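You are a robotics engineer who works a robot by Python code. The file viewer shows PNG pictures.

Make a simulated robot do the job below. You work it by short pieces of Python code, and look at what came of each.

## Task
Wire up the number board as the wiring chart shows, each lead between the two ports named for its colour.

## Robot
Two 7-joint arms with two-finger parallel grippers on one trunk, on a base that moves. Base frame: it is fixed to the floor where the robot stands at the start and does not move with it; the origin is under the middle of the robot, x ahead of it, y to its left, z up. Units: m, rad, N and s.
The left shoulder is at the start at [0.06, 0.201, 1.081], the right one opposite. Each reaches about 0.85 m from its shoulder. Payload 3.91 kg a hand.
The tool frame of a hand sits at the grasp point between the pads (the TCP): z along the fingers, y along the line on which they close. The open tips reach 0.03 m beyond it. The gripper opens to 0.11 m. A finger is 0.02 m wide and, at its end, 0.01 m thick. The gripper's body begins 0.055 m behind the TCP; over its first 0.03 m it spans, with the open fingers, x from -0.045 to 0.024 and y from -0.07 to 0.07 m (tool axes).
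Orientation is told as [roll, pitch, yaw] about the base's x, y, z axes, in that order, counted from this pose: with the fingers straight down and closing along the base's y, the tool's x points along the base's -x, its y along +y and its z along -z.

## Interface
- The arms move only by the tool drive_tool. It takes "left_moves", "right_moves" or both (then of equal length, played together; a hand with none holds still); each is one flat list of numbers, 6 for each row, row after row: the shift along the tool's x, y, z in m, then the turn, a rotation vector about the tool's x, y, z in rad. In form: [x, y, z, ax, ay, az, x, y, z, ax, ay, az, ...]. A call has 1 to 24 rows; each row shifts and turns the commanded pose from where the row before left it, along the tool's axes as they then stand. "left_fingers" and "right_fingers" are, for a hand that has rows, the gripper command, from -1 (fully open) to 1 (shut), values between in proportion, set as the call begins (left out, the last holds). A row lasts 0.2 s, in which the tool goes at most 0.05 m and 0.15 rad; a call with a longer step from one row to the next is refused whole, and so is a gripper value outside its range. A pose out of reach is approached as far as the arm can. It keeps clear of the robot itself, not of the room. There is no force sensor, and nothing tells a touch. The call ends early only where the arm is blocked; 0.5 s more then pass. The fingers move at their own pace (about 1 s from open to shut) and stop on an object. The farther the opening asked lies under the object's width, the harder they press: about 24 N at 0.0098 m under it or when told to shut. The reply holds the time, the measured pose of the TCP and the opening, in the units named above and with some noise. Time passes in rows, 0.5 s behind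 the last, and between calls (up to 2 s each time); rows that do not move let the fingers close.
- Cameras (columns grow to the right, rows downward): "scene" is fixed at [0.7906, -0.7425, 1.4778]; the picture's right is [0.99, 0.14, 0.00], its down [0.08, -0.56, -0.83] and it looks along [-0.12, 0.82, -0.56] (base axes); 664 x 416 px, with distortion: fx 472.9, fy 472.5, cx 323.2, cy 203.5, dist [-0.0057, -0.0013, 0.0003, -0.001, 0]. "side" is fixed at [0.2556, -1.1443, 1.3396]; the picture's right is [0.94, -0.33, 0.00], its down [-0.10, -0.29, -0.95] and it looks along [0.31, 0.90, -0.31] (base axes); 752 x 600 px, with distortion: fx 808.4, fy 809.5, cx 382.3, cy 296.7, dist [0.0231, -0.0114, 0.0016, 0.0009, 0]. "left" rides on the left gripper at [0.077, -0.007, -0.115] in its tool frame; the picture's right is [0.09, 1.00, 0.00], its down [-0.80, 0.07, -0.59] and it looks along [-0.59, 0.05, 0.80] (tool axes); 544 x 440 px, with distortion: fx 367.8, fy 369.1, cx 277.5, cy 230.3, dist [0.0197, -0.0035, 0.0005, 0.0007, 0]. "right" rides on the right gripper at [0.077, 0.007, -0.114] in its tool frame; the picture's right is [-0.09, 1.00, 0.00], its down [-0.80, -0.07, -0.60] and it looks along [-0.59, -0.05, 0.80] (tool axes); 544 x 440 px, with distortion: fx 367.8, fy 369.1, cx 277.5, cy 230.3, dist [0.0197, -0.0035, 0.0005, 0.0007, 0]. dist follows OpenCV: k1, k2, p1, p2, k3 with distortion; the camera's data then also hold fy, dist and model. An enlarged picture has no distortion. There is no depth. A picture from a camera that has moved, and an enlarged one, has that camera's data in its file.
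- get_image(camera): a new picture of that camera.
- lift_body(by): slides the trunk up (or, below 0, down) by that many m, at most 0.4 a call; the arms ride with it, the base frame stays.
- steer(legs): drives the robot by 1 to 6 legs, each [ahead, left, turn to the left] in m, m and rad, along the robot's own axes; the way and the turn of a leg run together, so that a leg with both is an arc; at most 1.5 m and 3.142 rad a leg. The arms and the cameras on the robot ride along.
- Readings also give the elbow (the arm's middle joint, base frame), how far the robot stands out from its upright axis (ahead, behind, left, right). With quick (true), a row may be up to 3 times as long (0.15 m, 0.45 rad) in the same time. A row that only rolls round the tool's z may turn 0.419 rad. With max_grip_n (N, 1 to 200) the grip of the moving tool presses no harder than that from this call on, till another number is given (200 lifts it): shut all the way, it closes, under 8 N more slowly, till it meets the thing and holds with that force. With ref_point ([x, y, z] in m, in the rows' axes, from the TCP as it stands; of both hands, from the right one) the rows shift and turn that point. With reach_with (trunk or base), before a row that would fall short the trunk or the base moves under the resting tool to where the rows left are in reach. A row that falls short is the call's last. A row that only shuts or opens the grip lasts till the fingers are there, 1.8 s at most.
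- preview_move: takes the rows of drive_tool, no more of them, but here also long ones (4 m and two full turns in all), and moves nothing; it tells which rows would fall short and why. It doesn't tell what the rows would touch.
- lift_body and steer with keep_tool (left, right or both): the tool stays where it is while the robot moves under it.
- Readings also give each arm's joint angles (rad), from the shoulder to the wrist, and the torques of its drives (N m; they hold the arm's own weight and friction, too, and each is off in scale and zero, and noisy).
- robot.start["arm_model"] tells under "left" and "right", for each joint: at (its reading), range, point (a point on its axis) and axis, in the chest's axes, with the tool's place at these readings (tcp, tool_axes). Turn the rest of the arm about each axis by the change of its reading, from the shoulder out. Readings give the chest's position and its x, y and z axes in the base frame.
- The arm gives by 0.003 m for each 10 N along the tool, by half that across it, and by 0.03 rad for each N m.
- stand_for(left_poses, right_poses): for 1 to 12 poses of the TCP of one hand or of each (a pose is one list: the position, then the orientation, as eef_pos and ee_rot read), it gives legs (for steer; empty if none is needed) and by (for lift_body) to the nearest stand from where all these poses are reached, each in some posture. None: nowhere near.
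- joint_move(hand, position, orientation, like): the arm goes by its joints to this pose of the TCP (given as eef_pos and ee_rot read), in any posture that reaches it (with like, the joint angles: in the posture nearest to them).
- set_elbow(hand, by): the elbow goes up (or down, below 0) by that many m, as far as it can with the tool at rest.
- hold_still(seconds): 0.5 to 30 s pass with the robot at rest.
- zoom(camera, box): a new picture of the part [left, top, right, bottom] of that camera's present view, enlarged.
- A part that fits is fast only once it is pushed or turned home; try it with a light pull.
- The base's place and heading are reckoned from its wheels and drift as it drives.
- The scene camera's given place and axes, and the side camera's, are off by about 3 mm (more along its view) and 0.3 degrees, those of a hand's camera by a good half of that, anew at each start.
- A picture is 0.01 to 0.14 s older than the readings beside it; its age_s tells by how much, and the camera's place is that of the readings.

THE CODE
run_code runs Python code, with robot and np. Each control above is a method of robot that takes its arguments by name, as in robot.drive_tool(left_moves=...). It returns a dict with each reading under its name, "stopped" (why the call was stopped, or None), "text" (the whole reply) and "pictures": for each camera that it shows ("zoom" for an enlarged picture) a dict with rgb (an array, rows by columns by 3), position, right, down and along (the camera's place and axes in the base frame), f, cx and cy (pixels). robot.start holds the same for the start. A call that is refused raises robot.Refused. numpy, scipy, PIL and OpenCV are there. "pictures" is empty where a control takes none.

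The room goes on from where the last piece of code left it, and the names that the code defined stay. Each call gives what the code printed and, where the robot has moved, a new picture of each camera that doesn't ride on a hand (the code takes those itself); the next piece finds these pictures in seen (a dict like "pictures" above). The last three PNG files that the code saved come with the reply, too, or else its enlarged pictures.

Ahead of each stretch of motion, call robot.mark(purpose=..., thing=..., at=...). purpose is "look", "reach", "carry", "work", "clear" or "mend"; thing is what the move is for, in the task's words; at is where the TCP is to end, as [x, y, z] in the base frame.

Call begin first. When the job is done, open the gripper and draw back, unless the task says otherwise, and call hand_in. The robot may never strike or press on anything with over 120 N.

Request:
begin()

```text
The code runs in /workdir/runs/start0.
clock: 0.0
left_eef_pos: [0.408, 0.3739, 1.0519]
left_ee_rot: [0.001, 0.0, -0.001]
left_grip_width: 0.1099
left_joint angles: [0.216, 0.204, -0.082, 1.717, -0.351, 1.14, -0.161]
left_joint torques: [-3.04, -10.26, 2.23, -4.96, 0.05, -0.07, 0.07]
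left_elbow: [0.1287, 0.3266, 1.3863]
right_eef_pos: [0.4391, -0.0684, 1.0387]
right_ee_rot: [0.0, 0.004, 0.0]
right_grip_width: 0.11
right_joint angles: [-0.641, 0.539, -0.269, 1.686, -0.209, 1.08, 0.511]
right_joint torques: [-3.55, -10.29, 2.42, -6.39, 0.02, 0.29, -0.3]
right_elbow: [0.1995, -0.2046, 1.3891]
trunk travel left (down, up): [-0.525, 0.065]
robot x, y, heading: [-0.0019, 0.0007, -0.0]
stands out: [0.493, 0.287, 0.444, 0.298]
chest position: [0.0018, 0.001, 1.0823]
chest axes: [[1.0, 0.0, -0.0008], [0.0, 1.0, -0.0004], [0.0008, 0.0004, 1.0]]
at 0 s; pictures: scene, side
```

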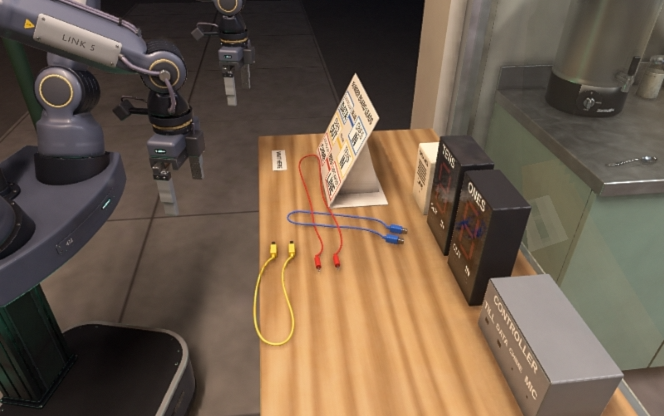

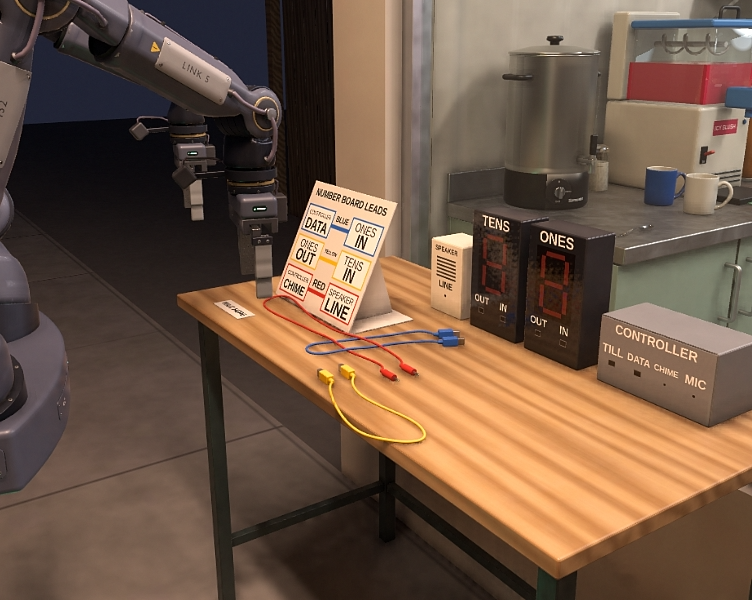

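```python
print(robot.start.keys())
print(robot.start['arm_model'])
from PIL import Image
def Z(cam,box,name=None):
    r=robot.zoom(camera=cam,box=box)
    p=r['pictures']['zoom']
    if name: Image.fromarray(p['rgb']).save(name)
    return p
a=Z('side',[265,170,415,345],'a.png')
b=Z('side',[420,200,620,380],'b.png')
c=Z('side',[580,285,752,435],'c.png')
print({k:(v if k!='rgb' else v.shape) for k,v in a.items()})
print({k:(v if k!='rgb' else v.shape) for k,v in robot.start['pictures']['side'].items()})
```

```text
dict_keys(['stopped', 'text', 'clock', 'left_eef_pos', 'left_ee_rot', 'left_grip_width', 'left_joint angles', 'left_joint torques', 'left_elbow', 'right_eef_pos', 'right_ee_rot', 'right_grip_width', 'right_joint angles', 'right_joint torques', 'right_elbow', 'trunk travel left (down, up)', 'robot x, y, heading', 'stands out', 'chest position', 'chest axes', 'pictures', 'arm_model'])
{'left': {'at': [0.21625, 0.20333, -0.08203, 1.71775, -0.35099, 1.1397, -0.16092], 'range': [[-2.25147, 2.25147], [-1.46608, 2.05949], [-2.56563, 2.56563], [0.03491, 2.6529], [-2.86234, 2.86234], [-2.00713, 2.00713], [-3.00197, 3.00197]], 'point': [[0.0592, 0.1459, -0.1526], [0.0591, 0.201, -0.0014], [0.079, 0.2392, 0.0904], [0.1255, 0.3282, 0.3047], [0.2151, 0.3427, 0.263], [0.4055, 0.3736, 0.1746], [0.4055, 0.3737, 0.1046]], 'axis': [[-0.0008, 0.3426, 0.9395], [-0.2143, 0.9176, -0.3348], [-0.1965, -0.3762, -0.9055], [-0.292, 0.904, -0.3123], [-0.8972, -0.1457, 0.417], [-0.1602, 0.9871, 0.0002], [-0.0008, -0.0004, 1.0]], 'slides': [False, False, False, False, False, False, False], 'tcp': [0.4056, 0.3737, -0.0304], 'tool_axes': [[-1.0, 0.0001, -0.0008], [0.0001, 1.0, 0.0004], [0.0008, 0.0004, -1.0]]}, 'right': {'at': [-0.63984, 0.53861, -0.26826, 1.68651, -0.21014, 1.08088, 0.51156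], 'range': [[-2.25147, 2.25147], [-1.46608, 2.05949], [-2.56563, 2.56563], [0.03491, 2.6529], [-2.86234, 2.86234], [-2.00713, 2.00713], [-3.00197, 3.00197]], 'point': [[0.0592, -0.1466, -0.1527], [0.0591, -0.2018, -0.0015], [0.1008, -0.2025, 0.0909], [0.1979, -0.2042, 0.3067], [0.2748, -0.161, 0.2597], [0.4381, -0.0693, 0.16], [0.4381, -0.0693, 0.09]], 'axis': [[0.0008, 0.3432, -0.9393], [-0.5973, 0.7535, 0.2749], [0.4107, -0.007, 0.9118], [-0.3933, 0.9008, 0.1841], [0.7697, 0.4321, -0.4699], [-0.4895, 0.872, 0.0], [0.0007, 0.0004, -1.0]], 'slides': [False, False, False, False, False, False, False], 'tcp': [0.4382, -0.0693, -0.045], 'tool_axes': [[-1.0, 0.0, -0.0007], [0.0, 1.0, 0.0004], [0.0007, 0.0004, -1.0]]}}
{'position': array([ 0.2556, -1.1443,  1.3396]), 'right': array([ 0.9447, -0.3278,  0.    ]), 'down': array([-0.1001, -0.2886, -0.9522]), 'along': array([ 0.3122,  0.8996, -0.3055]), 'f': 2771.6, 'cx': 520.9, 'cy': 433.7, 'age_s': 0.093, 'rgb': (599, 752, 3)}
{'position': array([ 0.2556, -1.1443,  1.3396]), 'right': array([ 0.9447, -0.3278,  0.    ]), 'down': array([-0.1001, -0.2886, -0.9522]), 'along': array([ 0.3122,  0.8996, -0.3055]), 'f': 808.4, 'cx': 382.3, 'cy': 296.7, 'fy': 809.5, 'dist': array([ 0.0231, -0.0114,  0.0016,  0.0009,  0.    ]), 'model': 'radial', 'age_s': 0.093, 'rgb': (600, 752, 3)}
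at 0 s; pictures: a.png, b.png, c.png
```

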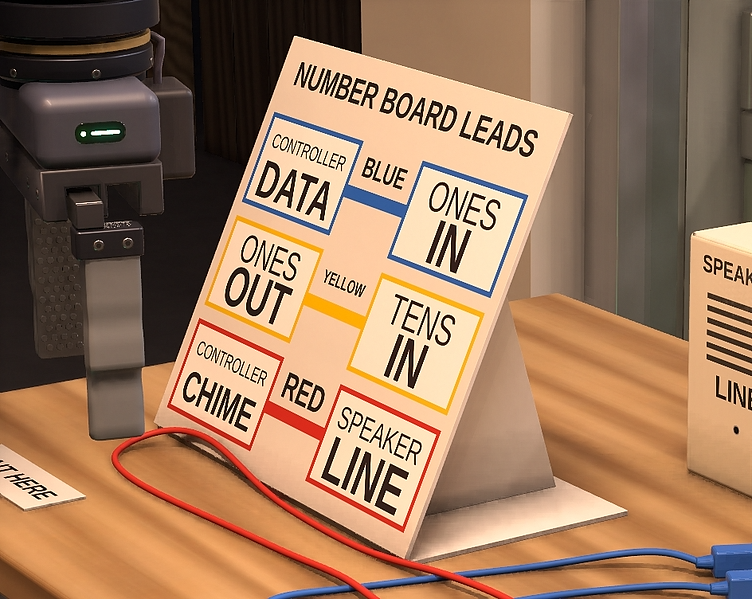

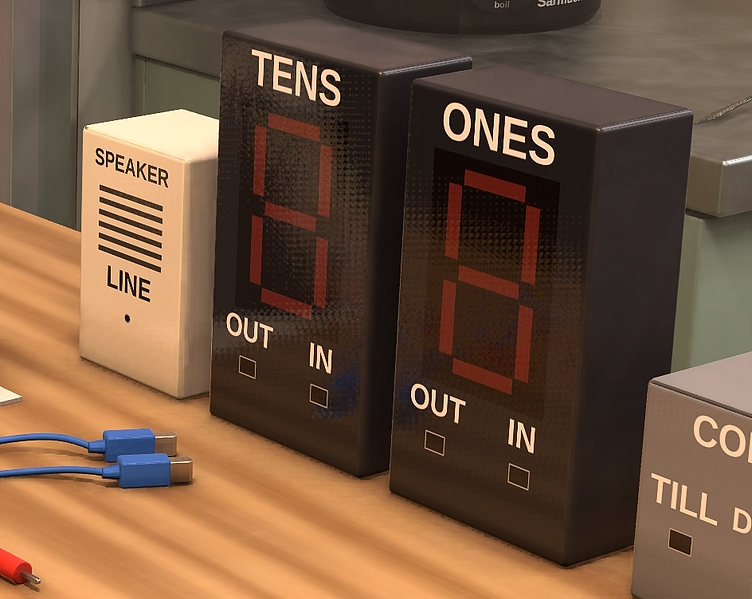

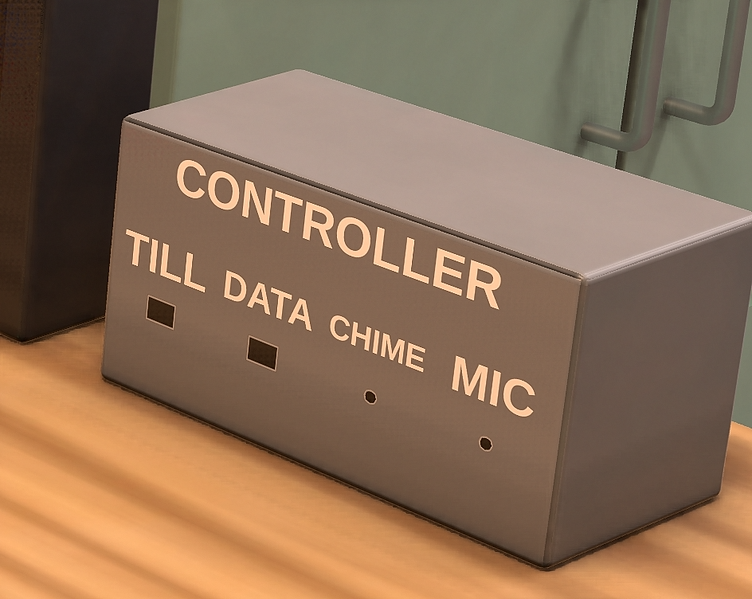

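```python
a=Z('side',[300,320,480,455],'a.png')
b=Z('scene',[245,140,425,350],'b.png')
c=Z('scene',[400,120,640,416],'c.png')
```

```text
at 0 s; pictures: a.png, b.png, c.png
```

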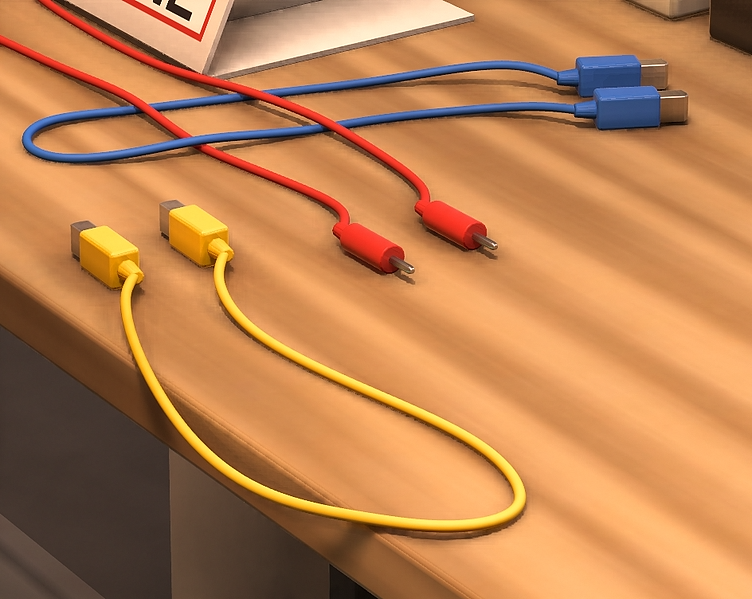

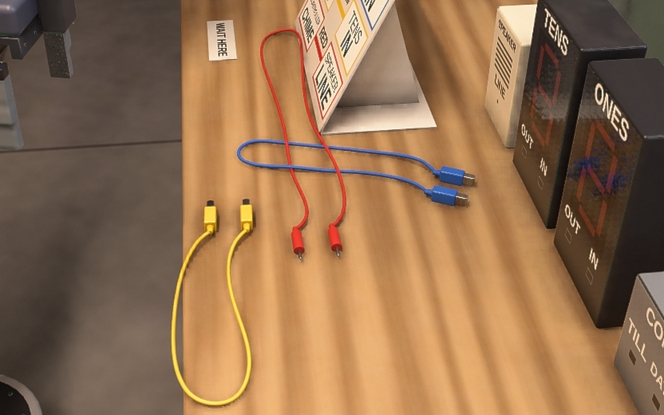

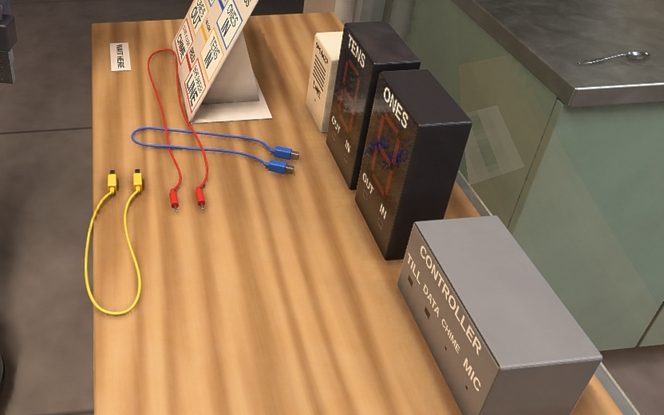

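```python
import cv2
from PIL import ImageDraw
def ray(p,u,v):
    if 'dist' in p:
        K=np.array([[p['f'],0,p['cx']],[0,p.get('fy',p['f']),p['cy']],[0,0,1]])
        x,y=cv2.undistortPoints(np.array([[[u,v]]],float),K,np.array(p['dist'],float))[0,0]
    else:
        x=(u-p['cx'])/p['f'];y=(v-p['cy'])/p['f']
    d=np.array(p['along'])+x*np.array(p['right'])+y*np.array(p['down'])
    return np.array(p['position'],float),d/np.linalg.norm(d)
def proj(p,X):
    X=np.array(X,float)-np.array(p['position'])
    c=np.array([X@p['right'],X@p['down'],X@p['along']])
    if 'dist' in p:
        K=np.array([[p['f'],0,p['cx']],[0,p.get('fy',p['f']),p['cy']],[0,0,1]])
        return cv2.projectPoints(c.reshape(1,1,3),np.zeros(3),np.zeros(3),K,np.array(p['dist'],float))[0][0,0]
    return np.array([p['cx']+p['f']*c[0]/c[2],p['cy']+p['f']*c[1]/c[2]])
def tri(*obs):
    A=np.zeros((3,3));b=np.zeros(3);R=[]
    for p,u,v in obs:
        o,d=ray(p,u,v);M=np.eye(3)-np.outer(d,d);A+=M;b+=M@o;R.append((o,M))
    X=np.linalg.solve(A,b)
    return X,[round(float(np.linalg.norm(M@(X-o))),4) for o,M in R]
def onz(p,u,v,z):
    o,d=ray(p,u,v);return o+d*(z-o[2])/d[2]
def onplane(p,u,v,P0,n):
    o,d=ray(p,u,v);return o+d*((np.array(P0)-o)@n)/(d@n)
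np.set_printoptions(precision=4,suppress=True)
sd_y=Z('side',[305,340,430,440],'a.png')
sc_y=Z('scene',[255,225,365,294],'b.png')
sc_b=Z('scene',[345,195,455,264],'c.png')
```

```text
at 0 s; pictures: a.png, b.png, c.png
```

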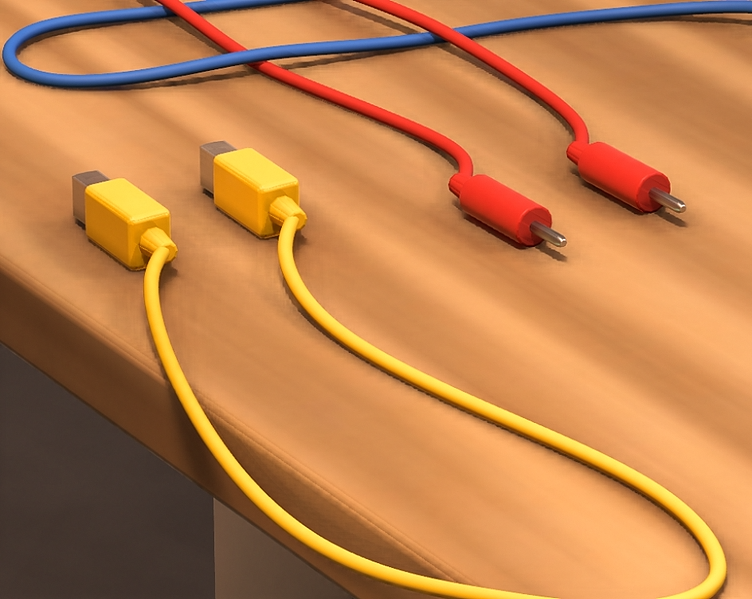

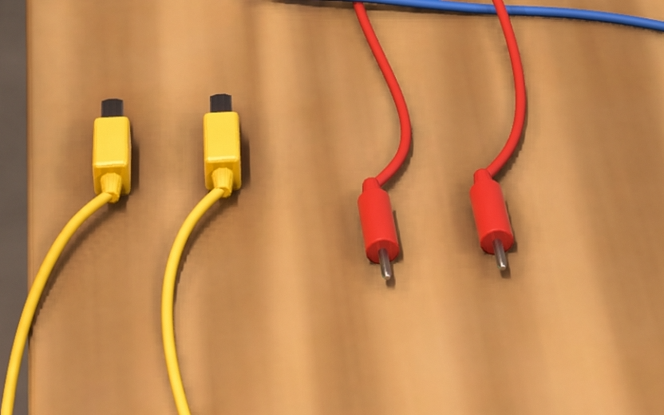

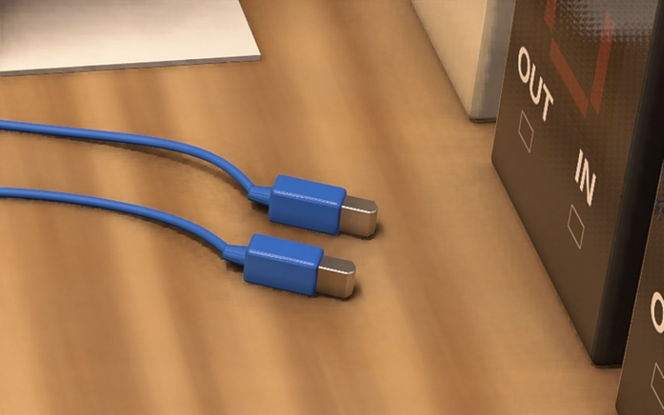

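```python
sd_b=Z('side',[405,275,530,375],'a.png')
sd_p=Z('side',[470,275,595,375],'b.png')
sd_c=Z('side',[590,320,715,420],'c.png')
```

```text
at 0 s; pictures: a.png, b.png, c.png
```

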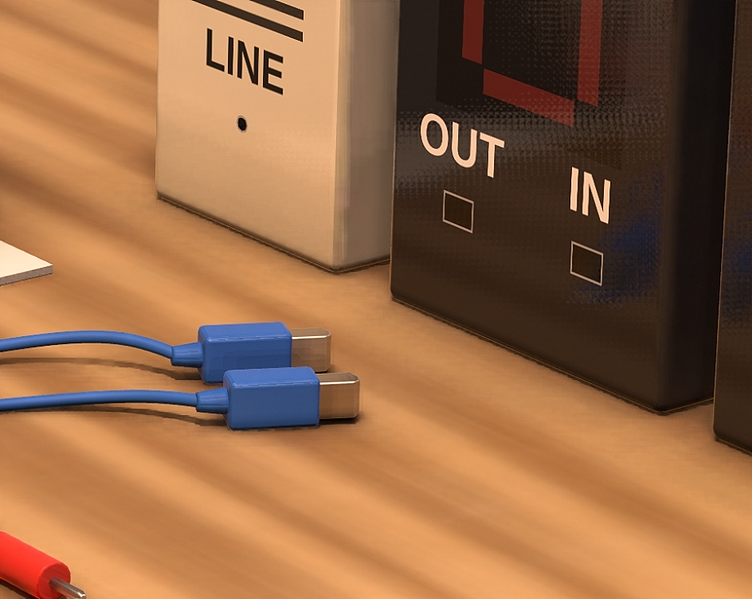

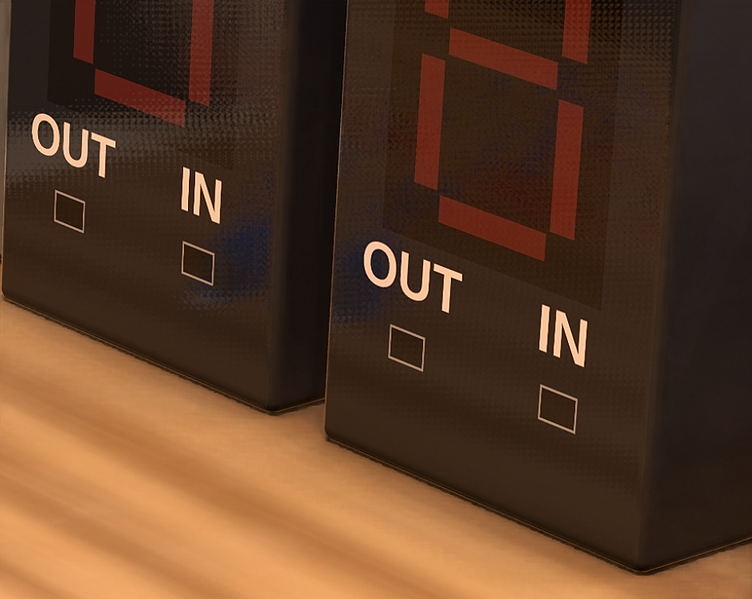

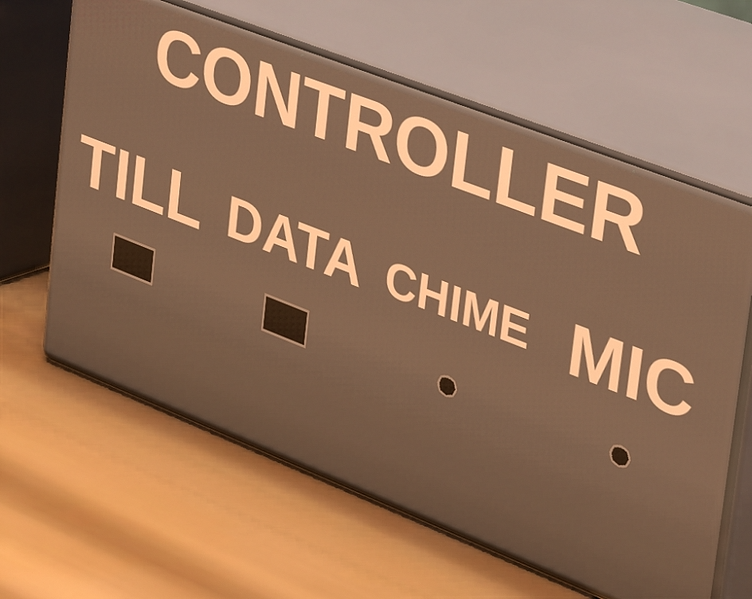

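```python
sc_s=Z('scene',[395,180,505,249],'a.png')
sc_p=Z('scene',[420,240,530,309],'b.png')
sc_c=Z('scene',[455,305,605,399+0],'c.png')
```

```text
at 0 s; pictures: a.png, b.png, c.png
```

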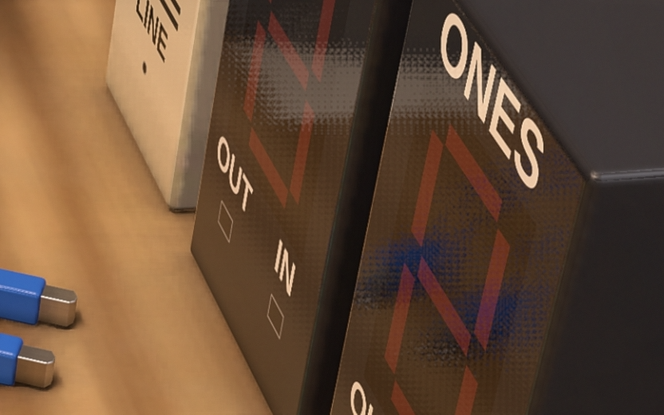

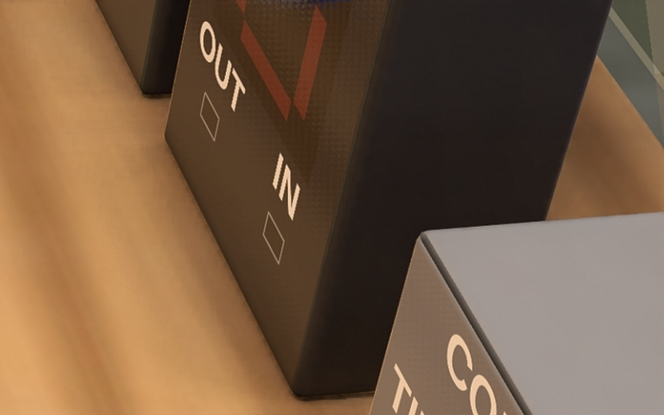

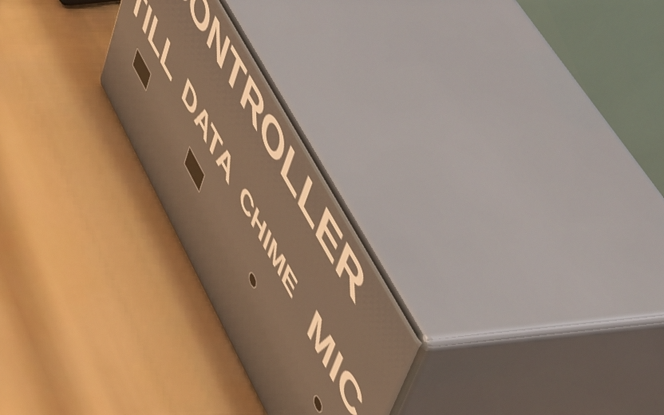

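```python
T={}
T['LINE']=tri((sd_b,242,124),(sc_s,144.5,68))
T['T_OUT']=tri((sd_b,458.5,211.5),(sc_s,225.5,221))
T['T_IN']=tri((sd_b,586.5,263),(sc_s,275.5,317))
T['O_OUT']=tri((sd_p,406.5,347.5),(sc_p,209.5,117))
T['O_IN']=tri((sd_p,558,409),(sc_p,273.5,238))
T['TILL']=tri((sd_c,132.5,259),(sc_c,142.5,69.5))
T['DATA']=tri((sd_c,285.5,321),(sc_c,194,169.5))
T['CHIME']=tri((sd_c,447.5,386),(sc_c,252.5,280.5))
T['MIC']=tri((sd_c,620,456),(sc_c,318,403.5))
T['ones_botR']=tri((sd_p,641,573),(sc_p,298,398))
T['ones_botL']=tri((sd_p,326,439),(sc_p,165,138))
T['tens_botR']=tri((sd_p,271,414),(sc_p,144,97))
T['tens_botL']=tri((sd_b,391,296),(sc_s,191,252))
T['spk_botR']=tri((sd_b,334,271),(sc_s,172,211))
T['spk_botL']=tri((sd_b,156,195),(sc_s,107,88))
T['ctl_botL']=tri((sd_c,46,358),(sc_c,101,82))
T['r1tip']=tri((sd_y,565,242),(sc_y,388.5,279))
T['r2tip']=tri((sd_y,684,208),(sc_y,504,270))
T['r1neck']=tri((sd_y,457,183),(sc_y,371,184))
T['r2neck']=tri((sd_y,577,150),(sc_y,481,175))
T['r1front']=tri((sd_y,535,228),(sc_y,383,251))
T['r2front']=tri((sd_y,654,194),(sc_y,497,242))
T['y1neck']=tri((sd_y,166,250),(sc_y,111,194))
T['y2neck']=tri((sd_y,295,220),(sc_y,222,189))
T['y1tiptop']=tri((sd_y,85,173),(sc_y,112,99))
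T['y2tiptop']=tri((sd_y,213,143),(sc_y,221,95))
T['b1neck']=tri((sd_b,172,355),(sc_b,250,193))
T['b2neck']=tri((sd_b,196,402),(sc_b,225,253))
T['b1tip']=tri((sd_b,330,336),(sc_b,376,211))
T['b2tip']=tri((sd_b,359,381),(sc_b,354,273))
for k,v in T.items(): print(k,*v)
```

```text
LINE [0.8827 0.2734 0.8443] [0.0023, 0.0023]
T_OUT [0.9109 0.1668 0.8448] [0.002, 0.002]
T_IN [0.9261 0.1082 0.8451] [0.0022, 0.0022]
O_OUT [0.949  0.021  0.8455] [0.002, 0.002]
O_IN [ 0.9644 -0.0369  0.8456] [0.0018, 0.0018]
TILL [ 0.9916 -0.1378  0.8456] [0.0019, 0.0019]
DATA [ 1.0039 -0.1867  0.8461] [0.0016, 0.0016]
CHIME [ 1.0165 -0.2351  0.8465] [0.0016, 0.0016]
MIC [ 1.0295 -0.2828  0.8464] [0.0015, 0.0015]
ones_botR [ 0.9754 -0.0679  0.8065] [0.0019, 0.0019]
ones_botL [0.9426 0.0541 0.8058] [0.0015, 0.0015]
tens_botR [0.9363 0.0762 0.8061] [0.002, 0.002]
tens_botL [0.9036 0.1982 0.8065] [0.0021, 0.0021]
spk_botR [0.8969 0.2272 0.8059] [0.0025, 0.0025]
spk_botL [0.8714 0.3179 0.8057] [0.0032, 0.0032]
ctl_botL [ 0.9858 -0.1111  0.8072] [0.0016, 0.0016]
r1tip [ 0.6765 -0.0167  0.8107] [0.0014, 0.0014]
r2tip [ 0.7153 -0.0061  0.8106] [0.0016, 0.0016]
r1neck [0.6627 0.0327 0.8101] [0.0013, 0.0013]
r2neck [0.7015 0.0419 0.8111] [0.0011, 0.0011]
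r1front [ 0.6726 -0.0025  0.8099] [0.0009, 0.0009]
r2front [0.7115 0.0078 0.8101] [0.0011, 0.0011]
y1neck [0.5723 0.0105 0.8125] [0.0008, 0.0008]
y2neck [0.611  0.019  0.8123] [0.0007, 0.0007]
y1tiptop [0.5623 0.0566 0.8179] [0.0006, 0.0006]
y2tiptop [0.6015 0.065  0.818 ] [0.0009, 0.0009]
b1neck [0.8086 0.1548 0.813 ] [0.0021, 0.0021]
b2neck [0.8005 0.1164 0.8124] [0.0021, 0.0021]
b1tip [0.8568 0.1439 0.8175] [0.0018, 0.0018]
b2tip [0.8485 0.1041 0.8177] [0.002, 0.002]
at 0 s; pictures: none, as the robot has not moved
```

```python
g1=Z('side',[150,130,350,310],'a.png')
g2=Z('scene',[100,80,260,230],'b.png')
sc_ch=Z('scene',[240,65,470,245],'c.png')
```

```text
at 0 s; pictures: a.png, b.png, c.png
```

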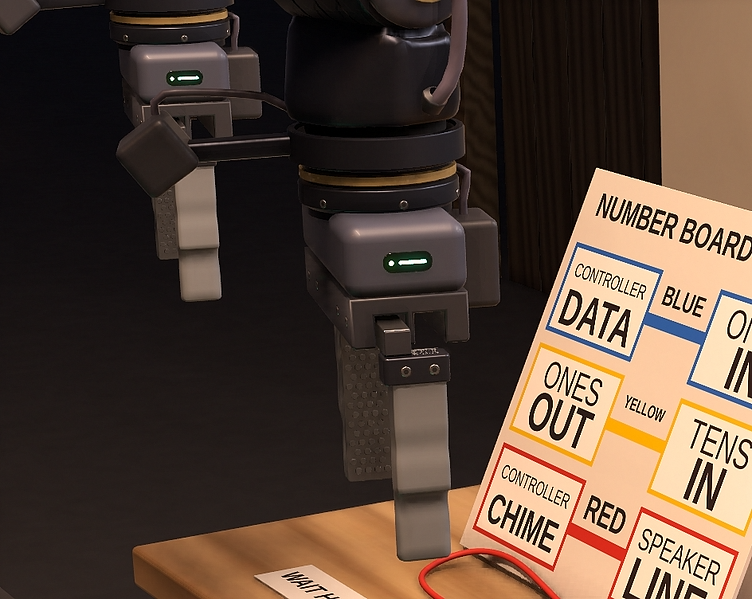

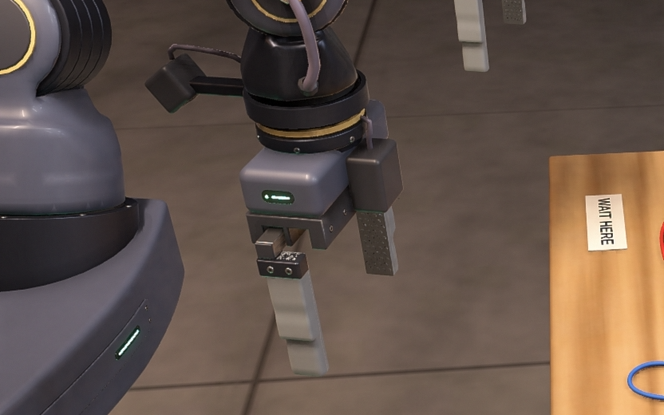

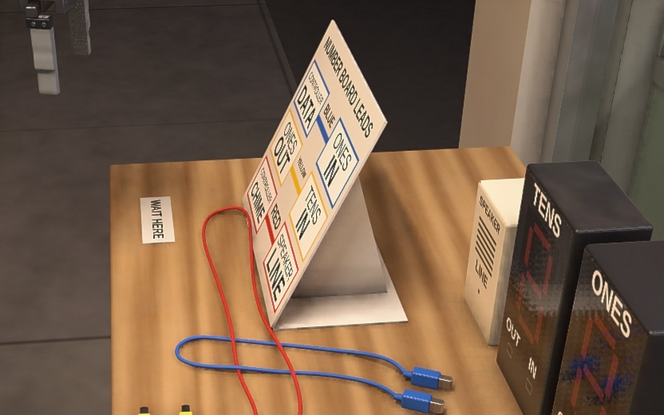

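```python
L0=robot.get_image(camera='left')['pictures']['left'];Image.fromarray(L0['rgb']).save('a.png')
R0=robot.get_image(camera='right')['pictures']['right'];Image.fromarray(R0['rgb']).save('b.png')
x=Z('scene',[275,185,385,254],'c.png')
print({k:(v if k!='rgb' else v.shape) for k,v in L0.items()})
print({k:(v if k!='rgb' else v.shape) for k,v in R0.items()})
```

```text
{'position': array([0.3296, 0.3663, 1.1675]), 'right': array([-0.0879,  0.9961,  0.    ]), 'down': array([0.8012, 0.0706, 0.5942]), 'along': array([ 0.5919,  0.0523, -0.8043]), 'f': 367.8, 'cx': 277.5, 'cy': 230.3, 'fy': 369.1, 'dist': array([ 0.0197, -0.0035,  0.0005,  0.0007,  0.    ]), 'model': 'radial', 'age_s': 0.041, 'rgb': (440, 544, 3)}
{'position': array([ 0.3626, -0.0615,  1.1534]), 'right': array([0.0892, 0.996 , 0.0002]), 'down': array([ 0.801 , -0.0719,  0.5944]), 'along': array([ 0.5921, -0.0529, -0.8042]), 'f': 367.8, 'cx': 277.5, 'cy': 230.3, 'fy': 369.1, 'dist': array([ 0.0197, -0.0035,  0.0005,  0.0007,  0.    ]), 'model': 'radial', 'age_s': 0.015, 'rgb': (440, 544, 3)}
at 0 s; pictures: a.png, b.png, c.png
```

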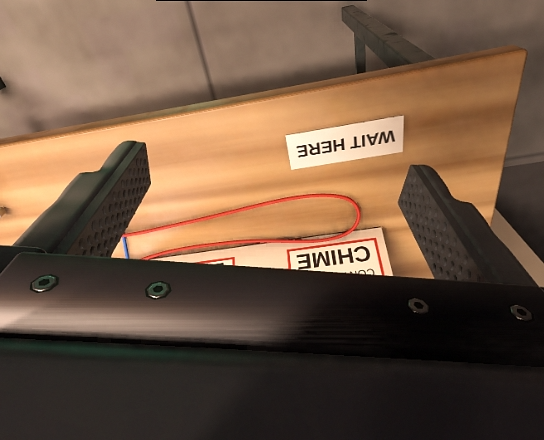

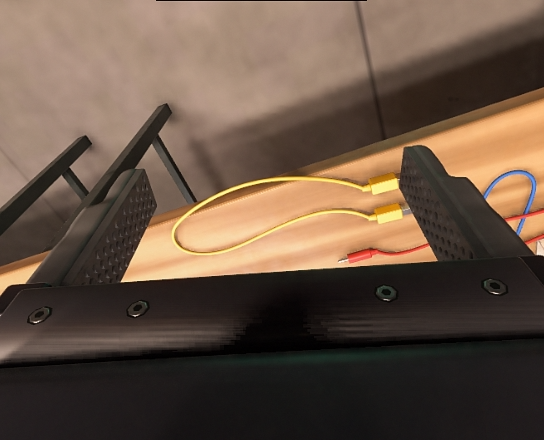

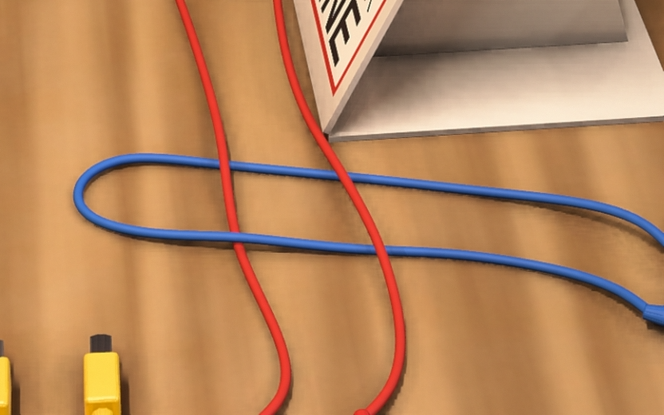

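```python
sd_ch=robot.zoom(camera='side',box=[265,170,415,345])['pictures']['zoom']
T['ch_tl']=tri((sd_ch,294,37),(sc_ch,332,19))
T['ch_tr']=tri((sd_ch,571,113),(sc_ch,387,122))
T['ch_br']=tri((sd_ch,408,559),(sc_ch,274,329))
T['ch_bl']=tri((sd_ch,155,423),(sc_ch,243,197))
T['ch_base']=tri((sd_ch,627,513),(sc_ch,408,321))
S0=robot.start['pictures']['side'];C0=robot.start['pictures']['scene']
T['tab_fl']=tri((S0,177,295),(C0,258,136))
T['spk_top']=tri((S0,432,238),(C0,419,144))
T['tens_top']=tri((S0,475,209),(C0,440,136))
T['ones_topR']=tri((S0,582,238),(C0,494,209))
T['ctl_top']=tri((S0,602,316),(C0,490,278))
T['ctl_topR']=tri((S0,717,354),(C0,552,383))
th=np.radians(15);N=np.array([np.cos(th),np.sin(th),0]);Tt=np.array([-np.sin(th),np.cos(th),0]);UP=np.array([0,0,1.])
def nt(p): return np.array([p@N,p@Tt,p[2]])
def W(n,t,z): return n*N+t*Tt+z*UP
for k,v in T.items(): print(k,v[0],nt(v[0]),v[1])
print('table near corner',nt(onz(S0,560,562,0.805)), 'edge',nt(onz(C0,260,400,.805)))
def plen(p,pts,z=0.808):
    P=np.array([onz(p,u,v,z) for u,v in pts]);return np.linalg.norm(np.diff(P,axis=0),axis=1).sum(),np.array([nt(x)[:2] for x in P])
print(plen(C0,[(317,255),(322,246),(314,225),(308,195),(301,168),(303,158),(312,155),(319,160),(321,185),(327,207),(338,225),(341,244),(336,254)]))
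print(plen(C0,[(386,227),(375,220),(340,215),(298,211),(288,216),(296,222),(340,227),(372,231),(383,237)]))
print(plen(C0,[(273,257),(262,272),(255,300),(256,330),(268,344),(284,343),(293,325),(289,300),(282,275),(291,256)]))
print(robot.start['text'])
```

```text
LINE [0.8827 0.2734 0.8443] [0.9234 0.0356 0.8443] [0.0023, 0.0023]
T_OUT [0.9109 0.1668 0.8448] [ 0.9231 -0.0746  0.8448] [0.002, 0.002]
T_IN [0.9261 0.1082 0.8451] [ 0.9225 -0.1352  0.8451] [0.0022, 0.0022]
O_OUT [0.949  0.021  0.8455] [ 0.9221 -0.2254  0.8455] [0.002, 0.002]
O_IN [ 0.9644 -0.0369  0.8456] [ 0.922  -0.2853  0.8456] [0.0018, 0.0018]
TILL [ 0.9916 -0.1378  0.8456] [ 0.9221 -0.3897  0.8456] [0.0019, 0.0019]
DATA [ 1.0039 -0.1867  0.8461] [ 0.9213 -0.4402  0.8461] [0.0016, 0.0016]
CHIME [ 1.0165 -0.2351  0.8465] [ 0.921  -0.4902  0.8465] [0.0016, 0.0016]
MIC [ 1.0295 -0.2828  0.8464] [ 0.9212 -0.5396  0.8464] [0.0015, 0.0015]
ones_botR [ 0.9754 -0.0679  0.8065] [ 0.9246 -0.318   0.8065] [0.0019, 0.0019]
ones_botL [0.9426 0.0541 0.8058] [ 0.9245 -0.1917  0.8058] [0.0015, 0.0015]
tens_botR [0.9363 0.0762 0.8061] [ 0.9241 -0.1687  0.8061] [0.002, 0.002]
tens_botL [0.9036 0.1982 0.8065] [ 0.9241 -0.0424  0.8065] [0.0021, 0.0021]
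spk_botR [0.8969 0.2272 0.8059] [ 0.9251 -0.0126  0.8059] [0.0025, 0.0025]
spk_botL [0.8714 0.3179 0.8057] [0.924  0.0816 0.8057] [0.0032, 0.0032]
ctl_botL [ 0.9858 -0.1111  0.8072] [ 0.9235 -0.3624  0.8072] [0.0016, 0.0016]
r1tip [ 0.6765 -0.0167  0.8107] [ 0.6491 -0.1912  0.8107] [0.0014, 0.0014]
r2tip [ 0.7153 -0.0061  0.8106] [ 0.6893 -0.191   0.8106] [0.0016, 0.0016]
r1neck [0.6627 0.0327 0.8101] [ 0.6485 -0.14    0.8101] [0.0013, 0.0013]
r2neck [0.7015 0.0419 0.8111] [ 0.6885 -0.1411  0.8111] [0.0011, 0.0011]
r1front [ 0.6726 -0.0025  0.8099] [ 0.6491 -0.1765  0.8099] [0.0009, 0.0009]
r2front [0.7115 0.0078 0.8101] [ 0.6893 -0.1766  0.8101] [0.0011, 0.0011]
y1neck [0.5723 0.0105 0.8125] [ 0.5555 -0.138   0.8125] [0.0008, 0.0008]
y2neck [0.611  0.019  0.8123] [ 0.5951 -0.1398  0.8123] [0.0007, 0.0007]
y1tiptop [0.5623 0.0566 0.8179] [ 0.5577 -0.0908  0.8179] [0.0006, 0.0006]
y2tiptop [0.6015 0.065  0.818 ] [ 0.5979 -0.0929  0.818 ] [0.0009, 0.0009]
b1neck [0.8086 0.1548 0.813 ] [ 0.8211 -0.0597  0.813 ] [0.0021, 0.0021]
b2neck [0.8005 0.1164 0.8124] [ 0.8033 -0.0948  0.8124] [0.0021, 0.0021]
b1tip [0.8568 0.1439 0.8175] [ 0.8649 -0.0828  0.8175] [0.0018, 0.0018]
b2tip [0.8485 0.1041 0.8177] [ 0.8465 -0.1191  0.8177] [0.002, 0.002]
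ch_tl [0.6922 0.5485 1.0423] [0.8106 0.3506 1.0423] [0.0015, 0.0015]
ch_tr [0.7717 0.2553 1.0426] [0.8115 0.0469 1.0426] [0.0025, 0.0025]
ch_br [0.6662 0.223  0.8078] [0.7012 0.043  0.8078] [0.0024, 0.0024]
ch_bl [0.5866 0.5178 0.8077] [0.7007 0.3483 0.8077] [0.0005, 0.0005]
ch_base [0.8102 0.2627 0.8052] [0.8506 0.044  0.8052] [0.0019, 0.0019]
tab_fl [0.3841 0.5955 0.8031] [0.5251 0.4758 0.8031] [0.0003, 0.0003]
spk_top [0.8715 0.3194 0.9525] [0.9245 0.083  0.9525] [0.0031, 0.0031]
tens_top [0.9043 0.1967 1.0343] [ 0.9244 -0.0441  1.0343] [0.0018, 0.0018]
ones_topR [ 0.9776 -0.0544  1.0287] [ 0.9302 -0.3056  1.0287] [0.0053, 0.0053]
ctl_top [ 0.9883 -0.1048  0.9148] [ 0.9275 -0.357   0.9148] [0.0009, 0.0009]
ctl_topR [ 1.039  -0.3085  0.9197] [ 0.9238 -0.5669  0.9197] [0.0028, 0.0028]
table near corner [ 0.5232 -0.6654  0.805 ] edge [ 0.5247 -0.4717  0.805 ]
(np.float64(0.9459703455757952), array([[ 0.6504, -0.1374],
       [ 0.6648, -0.108 ],
       [ 0.655 , -0.0281],
       [ 0.6527,  0.1031],
       [ 0.6457,  0.2454],
       [ 0.6562,  0.3036],
       [ 0.6843,  0.3189],
       [ 0.7016,  0.286 ],
       [ 0.6917,  0.1479],
       [ 0.6948,  0.0428],
       [ 0.7114, -0.0348],
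       [ 0.7079, -0.106 ],
       [ 0.6919, -0.1389]]))
(np.float64(0.5046901864997415), array([[ 0.8224, -0.0558],
       [ 0.8025, -0.0253],
       [ 0.722 ,  0.005 ],
       [ 0.6216,  0.034 ],
       [ 0.596 ,  0.0157],
       [ 0.6136, -0.0111],
       [ 0.7149, -0.0431],
       [ 0.7866, -0.0671],
       [ 0.807 , -0.0922]]))
(np.float64(0.5164004240875201), array([[ 0.5553, -0.1328],
       [ 0.5311, -0.1779],
       [ 0.5168, -0.2566],
       [ 0.5187, -0.3318],
       [ 0.5396, -0.3659],
       [ 0.5676, -0.367 ],
       [ 0.5859, -0.328 ],
       [ 0.5823, -0.2644],
       [ 0.572 , -0.1919],
       [ 0.5941, -0.134 ]]))
clock: 0.0
left_eef_pos: [0.408, 0.3739, 1.0519]
left_ee_rot: [0.001, 0.0, -0.001]
left_grip_width: 0.1099
left_joint angles: [0.216, 0.204, -0.082, 1.717, -0.351, 1.14, -0.161]
left_joint torques: [-3.04, -10.26, 2.23, -4.96, 0.05, -0.07, 0.07]
left_elbow: [0.1287, 0.3266, 1.3863]
right_eef_pos: [0.4391, -0.0684, 1.0387]
right_ee_rot: [0.0, 0.004, 0.0]
right_grip_width: 0.11
right_joint angles: [-0.641, 0.539, -0.269, 1.686, -0.209, 1.08, 0.511]
right_joint torques: [-3.55, -10.29, 2.42, -6.39, 0.02, 0.29, -0.3]
right_elbow: [0.1995, -0.2046, 1.3891]
trunk travel left (down, up): [-0.525, 0.065]
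robot x, y, heading: [-0.0019, 0.0007, -0.0]
stands out: [0.493, 0.287, 0.444, 0.298]
chest position: [0.0018, 0.001, 1.0823]
chest axes: [[1.0, 0.0, -0.0008], [0.0, 1.0, -0.0004], [0.0008, 0.0004, 1.0]]
at 0 s; pictures: 023_zoom.png
```

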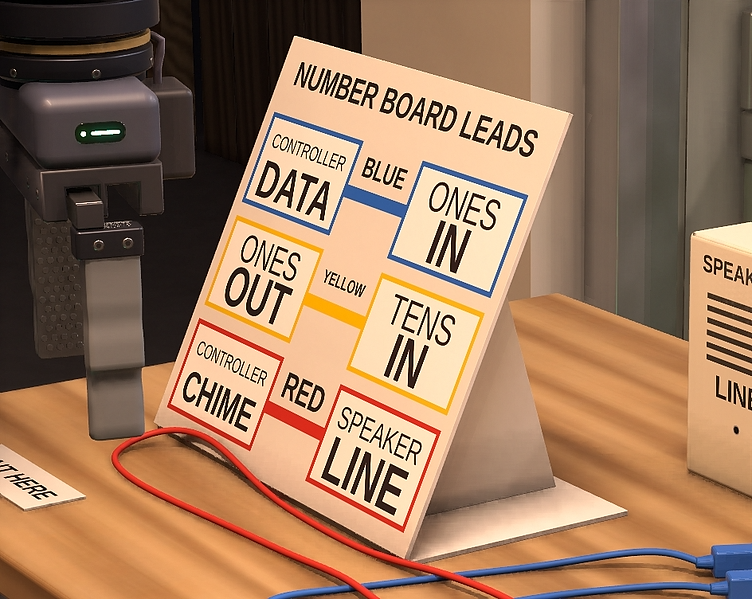

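```python
from scipy.spatial.transform import Rotation as Ro, Slerp
from scipy.optimize import least_squares
RZ=np.diag([-1.,1,-1])
def rpy2R(r): return Ro.from_euler('xyz',r).as_matrix()@RZ
def R2rpy(R): return Ro.from_matrix(R@RZ.T).as_euler('xyz')
def Rplug(yaw,roll=0,elev=0):
    # plug frame: x along the plug, y left, z up
    return (Ro.from_euler('z',yaw)*Ro.from_euler('y',-elev)*Ro.from_euler('x',roll)).as_matrix()
PIT=np.radians(25)
def Rtool(yaw,roll=0,pit=PIT): return Rplug(yaw,roll)@Ro.from_euler('y',-pit).as_matrix()@RZ
def pose_tip(tipc,R): return np.array(tipc)-0.03*R[:,2]
AM=robot.start['arm_model']
def fk(hand,q):
    m=AM[hand];R=np.eye(3);t=np.zeros(3);pts=[];axs=[]
    for i in range(7):
        p=np.array(m['point'][i]);a=np.array(m['axis'][i]);a=a/np.linalg.norm(a)
        pts.append(R@p+t);axs.append(R@a)
        Ri=Ro.from_rotvec(a*(q[i]-m['at'][i])).as_matrix()
        t=R@(p-Ri@p)+t;R=R@Ri
    return R@np.array(m['tcp'])+t,R@np.array(m['tool_axes']).T,np.array(pts),np.array(axs)
def ik(hand,p,R,q0,w=0.02):
    rg=np.array(AM[hand]['range'])
    def f(q):
        P,Rr,_,_=fk(hand,q);return np.r_[(P-p)*10,Ro.from_matrix(Rr@R.T).as_rotvec()*2,w*(q-q0)]
    s=least_squares(f,np.clip(q0,rg[:,0]+.01,rg[:,1]-.01),bounds=(rg[:,0],rg[:,1]));return s.x,np.linalg.norm(s.fun[:6])
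d=np.radians
poses={'r2':(W(.689,-.162,.81),Rtool(th-d(90))),'LINE':(W(.908,.036,.845),Rtool(th,d(38))),
'r1':(W(.649,-.162,.81),Rtool(th-d(90))),'CHIME':(W(.908,-.49,.845),Rtool(th)),
'b2':(W(.822,-.105,.81),Rtool(th-d(29))),'O_IN':(W(.908,-.285,.845),Rtool(th)),'b1':(W(.84,-.07,.81),Rtool(th-d(29))),'DATA':(W(.908,-.44,.845),Rtool(th)),
'y2':(W(.596,-.118,.81),Rtool(th+d(88))),'O_OUT':(W(.908,-.225,.845),Rtool(th)),'y1':(W(.556,-.118,.81),Rtool(th+d(88))),'T_IN':(W(.908,-.135,.845),Rtool(th))}
print(nt(poses['LINE'][1][:,2]))
print(robot.stand_for(right_poses=[list(pose_tip(*v))+list(R2rpy(v[1])) for v in poses.values()]))
for (bn,bt,hd) in [(0.24,-0.04,15),(0.24,0.0,15),(0.24,-0.06,0)]:
    print(bn,bt,hd);B=W(bn,bt,1.0823);Rb=Ro.from_euler('z',d(hd)).as_matrix();q=np.array(AM['right']['at'])
    for k,v in poses.items():
        q,e=ik('right',Rb.T@(pose_tip(*v)-B),Rb.T@v[1],0.5*q+0.5*np.array(AM['right']['at']))
        pts=fk('right',q)[2]
        print(k,q.round(2),round(e,3),'elbow',nt(Rb@pts[3]+B).round(2),'wrist',nt(Rb@pts[5]+B).round(2))
```

```text
[ 0.4226  0.558  -0.7142]
{'stopped': None, 'text': 'legs: [[0.3, 0.0, 0.0], [0.0, 0.0, 0.262]]\nby: 0.0', 'legs': [[0.3, 0.0, 0.0], [0.0, 0.0, 0.262]], 'by': 0.0, 'pictures': {}}
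0.24 -0.04 15
r2 [-0.95  1.29 -0.84  1.69  0.17  0.75  1.88] 0.0 elbow [ 0.49 -0.02  1.26] wrist [ 0.69 -0.06  1.02]
LINE [-0.04  1.24  0.32  1.21 -0.25  0.24  0.37] 0.001 elbow [ 0.62 -0.27  1.19] wrist [ 0.81 -0.1   1.01]
r1 [-1.02  1.26 -0.82  1.83  0.18  0.67  1.92] 0.001 elbow [ 0.47 -0.02  1.27] wrist [ 0.65 -0.06  1.02]
CHIME [ 0.42  0.97 -0.05  1.02 -0.12  0.61 -0.44] 0.001 elbow [ 0.55 -0.41  1.22] wrist [ 0.81 -0.49  1.06]
b2 [-0.81  1.28 -0.73  1.49  0.06  0.41  0.95] 0.001 elbow [ 0.52 -0.06  1.25] wrist [ 0.74 -0.06  1.02]
O_IN [-0.05  0.97 -0.25  1.33 -0.23  0.4   0.07] 0.0 elbow [ 0.58 -0.29  1.27] wrist [ 0.81 -0.28  1.06]
b1 [-0.78  1.32 -0.66  1.35 -0.08  0.51  1.1 ] 0.0 elbow [ 0.53 -0.06  1.24] wrist [ 0.75 -0.02  1.02]
DATA [ 0.33  0.94 -0.07  1.14 -0.18  0.53 -0.3 ] 0.001 elbow [ 0.56 -0.39  1.24] wrist [ 0.81 -0.44  1.06]
y2 [ 0.29  0.81  0.35  2.18 -0.77  0.24 -0.83] 0.001 elbow [ 0.53 -0.39  1.28] wrist [ 0.59 -0.22  1.02]
O_OUT [-0.16  1.   -0.24  1.34 -0.37  0.41  0.3 ] 0.0 elbow [ 0.58 -0.26  1.27] wrist [ 0.81 -0.22  1.06]
y1 [ 0.22  0.77  0.26  2.32 -1.01  0.11 -0.57] 0.001 elbow [ 0.53 -0.37  1.29] wrist [ 0.55 -0.22  1.02]
T_IN [-0.32  1.09 -0.25  1.28 -0.46  0.46  0.55] 0.0 elbow [ 0.58 -0.21  1.26] wrist [ 0.81 -0.13  1.06]
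0.24 0.0 15
r2 [-0.9   1.27 -0.88  1.75  0.18  0.67  1.79] 0.0 elbow [0.5  0.   1.26] wrist [ 0.69 -0.06  1.02]
LINE [ 0.06  1.2   0.36  1.26 -0.23  0.25  0.28] 0.001 elbow [ 0.61 -0.26  1.19] wrist [ 0.81 -0.1   1.01]
r1 [-0.98  1.24 -0.88  1.89  0.21  0.6   1.8 ] 0.001 elbow [0.48 0.01 1.27] wrist [ 0.65 -0.06  1.02]
CHIME [ 0.47  1.01 -0.08  0.9  -0.02  0.69 -0.56] 0.001 elbow [ 0.55 -0.38  1.21] wrist [ 0.81 -0.49  1.06]
b2 [-0.76  1.25 -0.77  1.56  0.15  0.35  0.8 ] 0.001 elbow [ 0.53 -0.03  1.26] wrist [ 0.74 -0.06  1.02]
O_IN [ 0.03  0.95 -0.24  1.3  -0.17  0.42 -0.06] 0.0 elbow [ 0.57 -0.28  1.26] wrist [ 0.81 -0.28  1.06]
b1 [-0.74  1.28 -0.7   1.43 -0.02  0.44  0.99] 0.0 elbow [ 0.54 -0.03  1.25] wrist [ 0.75 -0.02  1.02]
DATA [ 0.39  0.96 -0.07  1.05 -0.1   0.59 -0.43] 0.001 elbow [ 0.56 -0.37  1.23] wrist [ 0.81 -0.44  1.06]
y2 [ 0.46  0.77  0.4   2.19 -0.7   0.3  -1.02] 0.001 elbow [ 0.51 -0.38  1.27] wrist [ 0.59 -0.22  1.02]
O_OUT [-0.07  0.97 -0.22  1.34 -0.34  0.41  0.19] 0.0 elbow [ 0.58 -0.25  1.27] wrist [ 0.81 -0.22  1.06]
y1 [ 0.46  0.73  0.37  2.32 -0.91  0.2  -0.82] 0.001 elbow [ 0.5  -0.38  1.28] wrist [ 0.55 -0.22  1.02]
T_IN [-0.25  1.05 -0.25  1.32 -0.42  0.43  0.45] 0.0 elbow [ 0.58 -0.19  1.27] wrist [ 0.81 -0.13  1.06]
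0.24 -0.06 0
r2 [-1.07  1.39 -0.69  1.42  0.07  0.9   1.97] 0.0 elbow [ 0.46 -0.07  1.24] wrist [ 0.69 -0.06  1.02]
LINE [-0.38  1.48  0.29  0.84 -0.09  0.43  0.26] 0.001 elbow [ 0.57 -0.25  1.15] wrist [ 0.81 -0.1   1.01]
r1 [-1.18  1.37 -0.73  1.58  0.15  0.82  1.94] 0.0 elbow [ 0.44 -0.05  1.25] wrist [ 0.65 -0.06  1.02]
CHIME [ 0.08  1.21 -0.1   0.75 -0.11  0.74 -0.37] 0.001 elbow [ 0.53 -0.41  1.18] wrist [ 0.81 -0.49  1.06]
b2 [-0.93  1.42 -0.59  1.19 -0.06  0.59  1.04] 0.0 elbow [ 0.5  -0.1   1.22] wrist [ 0.74 -0.06  1.02]
O_IN [-0.3   1.2  -0.2   1.04 -0.25  0.56  0.11] 0.0 elbow [ 0.55 -0.3   1.23] wrist [ 0.81 -0.28  1.06]
b1 [-0.89  1.47 -0.5   1.01 -0.18  0.71  1.14] 0.0 elbow [ 0.51 -0.1   1.2 ] wrist [ 0.75 -0.02  1.02]
DATA [ 0.02  1.18 -0.06  0.87 -0.23  0.67 -0.21] 0.001 elbow [ 0.53 -0.4   1.2 ] wrist [ 0.81 -0.44  1.06]
y2 [ 0.01  0.99  0.41  1.98 -0.73  0.37 -0.83] 0.0 elbow [ 0.5  -0.41  1.25] wrist [ 0.59 -0.22  1.02]
O_OUT [-0.37  1.24 -0.13  1.03 -0.4   0.58  0.32] 0.0 elbow [ 0.55 -0.28  1.22] wrist [ 0.81 -0.22  1.06]
y1 [-0.01  0.95  0.39  2.12 -0.9   0.28 -0.64] 0.001 elbow [ 0.49 -0.4   1.27] wrist [ 0.55 -0.22  1.02]
T_IN [-0.51  1.33 -0.11  0.94 -0.48  0.66  0.51] 0.0 elbow [ 0.55 -0.23  1.21] wrist [ 0.81 -0.13  1.06]
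at 0 s; pictures: scene, side
```

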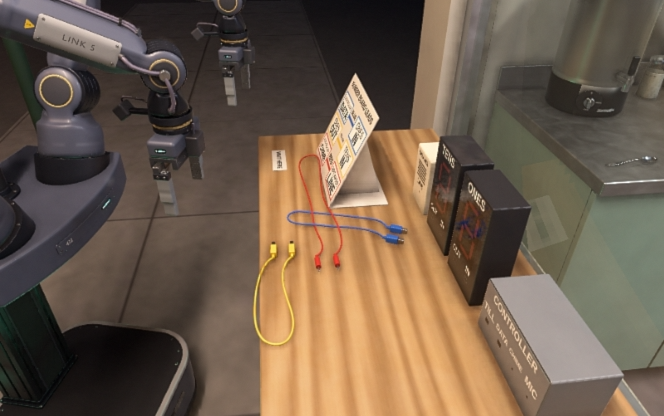

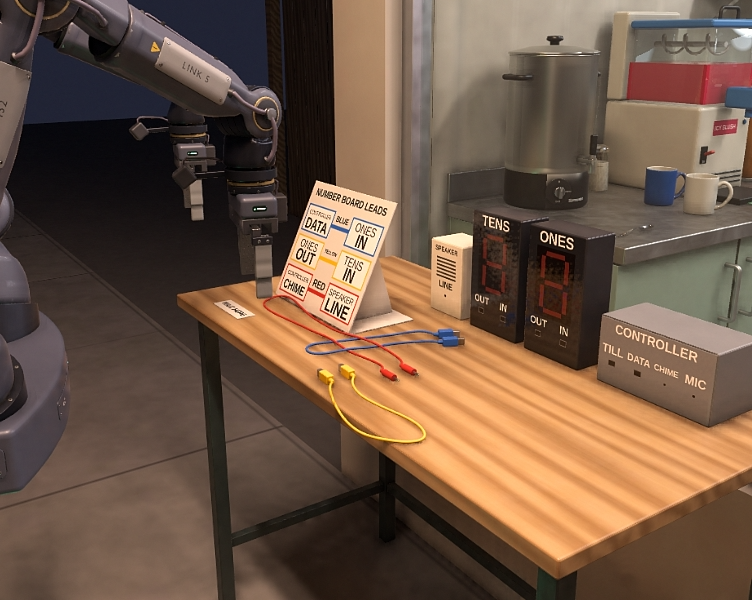

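```python
robot.mark(purpose='reach',thing='red lead',at=[0.694,0.08,1.04])
r=robot.steer(legs=[[0.254,0.0,0.262]])
print(r['text'])
R1=robot.get_image(camera='right')['pictures']['right'];Image.fromarray(R1['rgb']).save('a.png')
```

```text
clock: 1.9
left_eef_pos: [0.5375, 0.4987, 1.0532]
left_ee_rot: [-0.002, 0.002, 0.263]
left_grip_width: 0.1099
left_joint angles: [0.218, 0.202, -0.082, 1.719, -0.351, 1.14, -0.162]
left_joint torques: [-3.22, -9.46, 2.36, -5.19, 0.03, -0.13, 0.13]
left_elbow: [0.2792, 0.3846, 1.3874]
right_eef_pos: [0.6826, 0.0794, 1.0396]
right_ee_rot: [-0.003, 0.001, 0.262]
right_grip_width: 0.11
right_joint angles: [-0.641, 0.538, -0.269, 1.688, -0.209, 1.082, 0.513]
right_joint torques: [-3.13, -9.58, 2.26, -6.62, 0.08, 0.13, -0.34]
right_elbow: [0.4868, -0.1138, 1.3889]
trunk travel left (down, up): [-0.525, 0.065]
robot x, y, heading: [0.2394, 0.0319, 0.263]
stands out: [0.492, 0.287, 0.445, 0.298]
chest position: [0.2434, 0.0325, 1.0827]
chest axes: [[0.9658, 0.2591, -0.0004], [-0.2591, 0.9658, -0.0003], [0.0003, 0.0004, 1.0]]
at 2 s; pictures: scene, side, a.png
```

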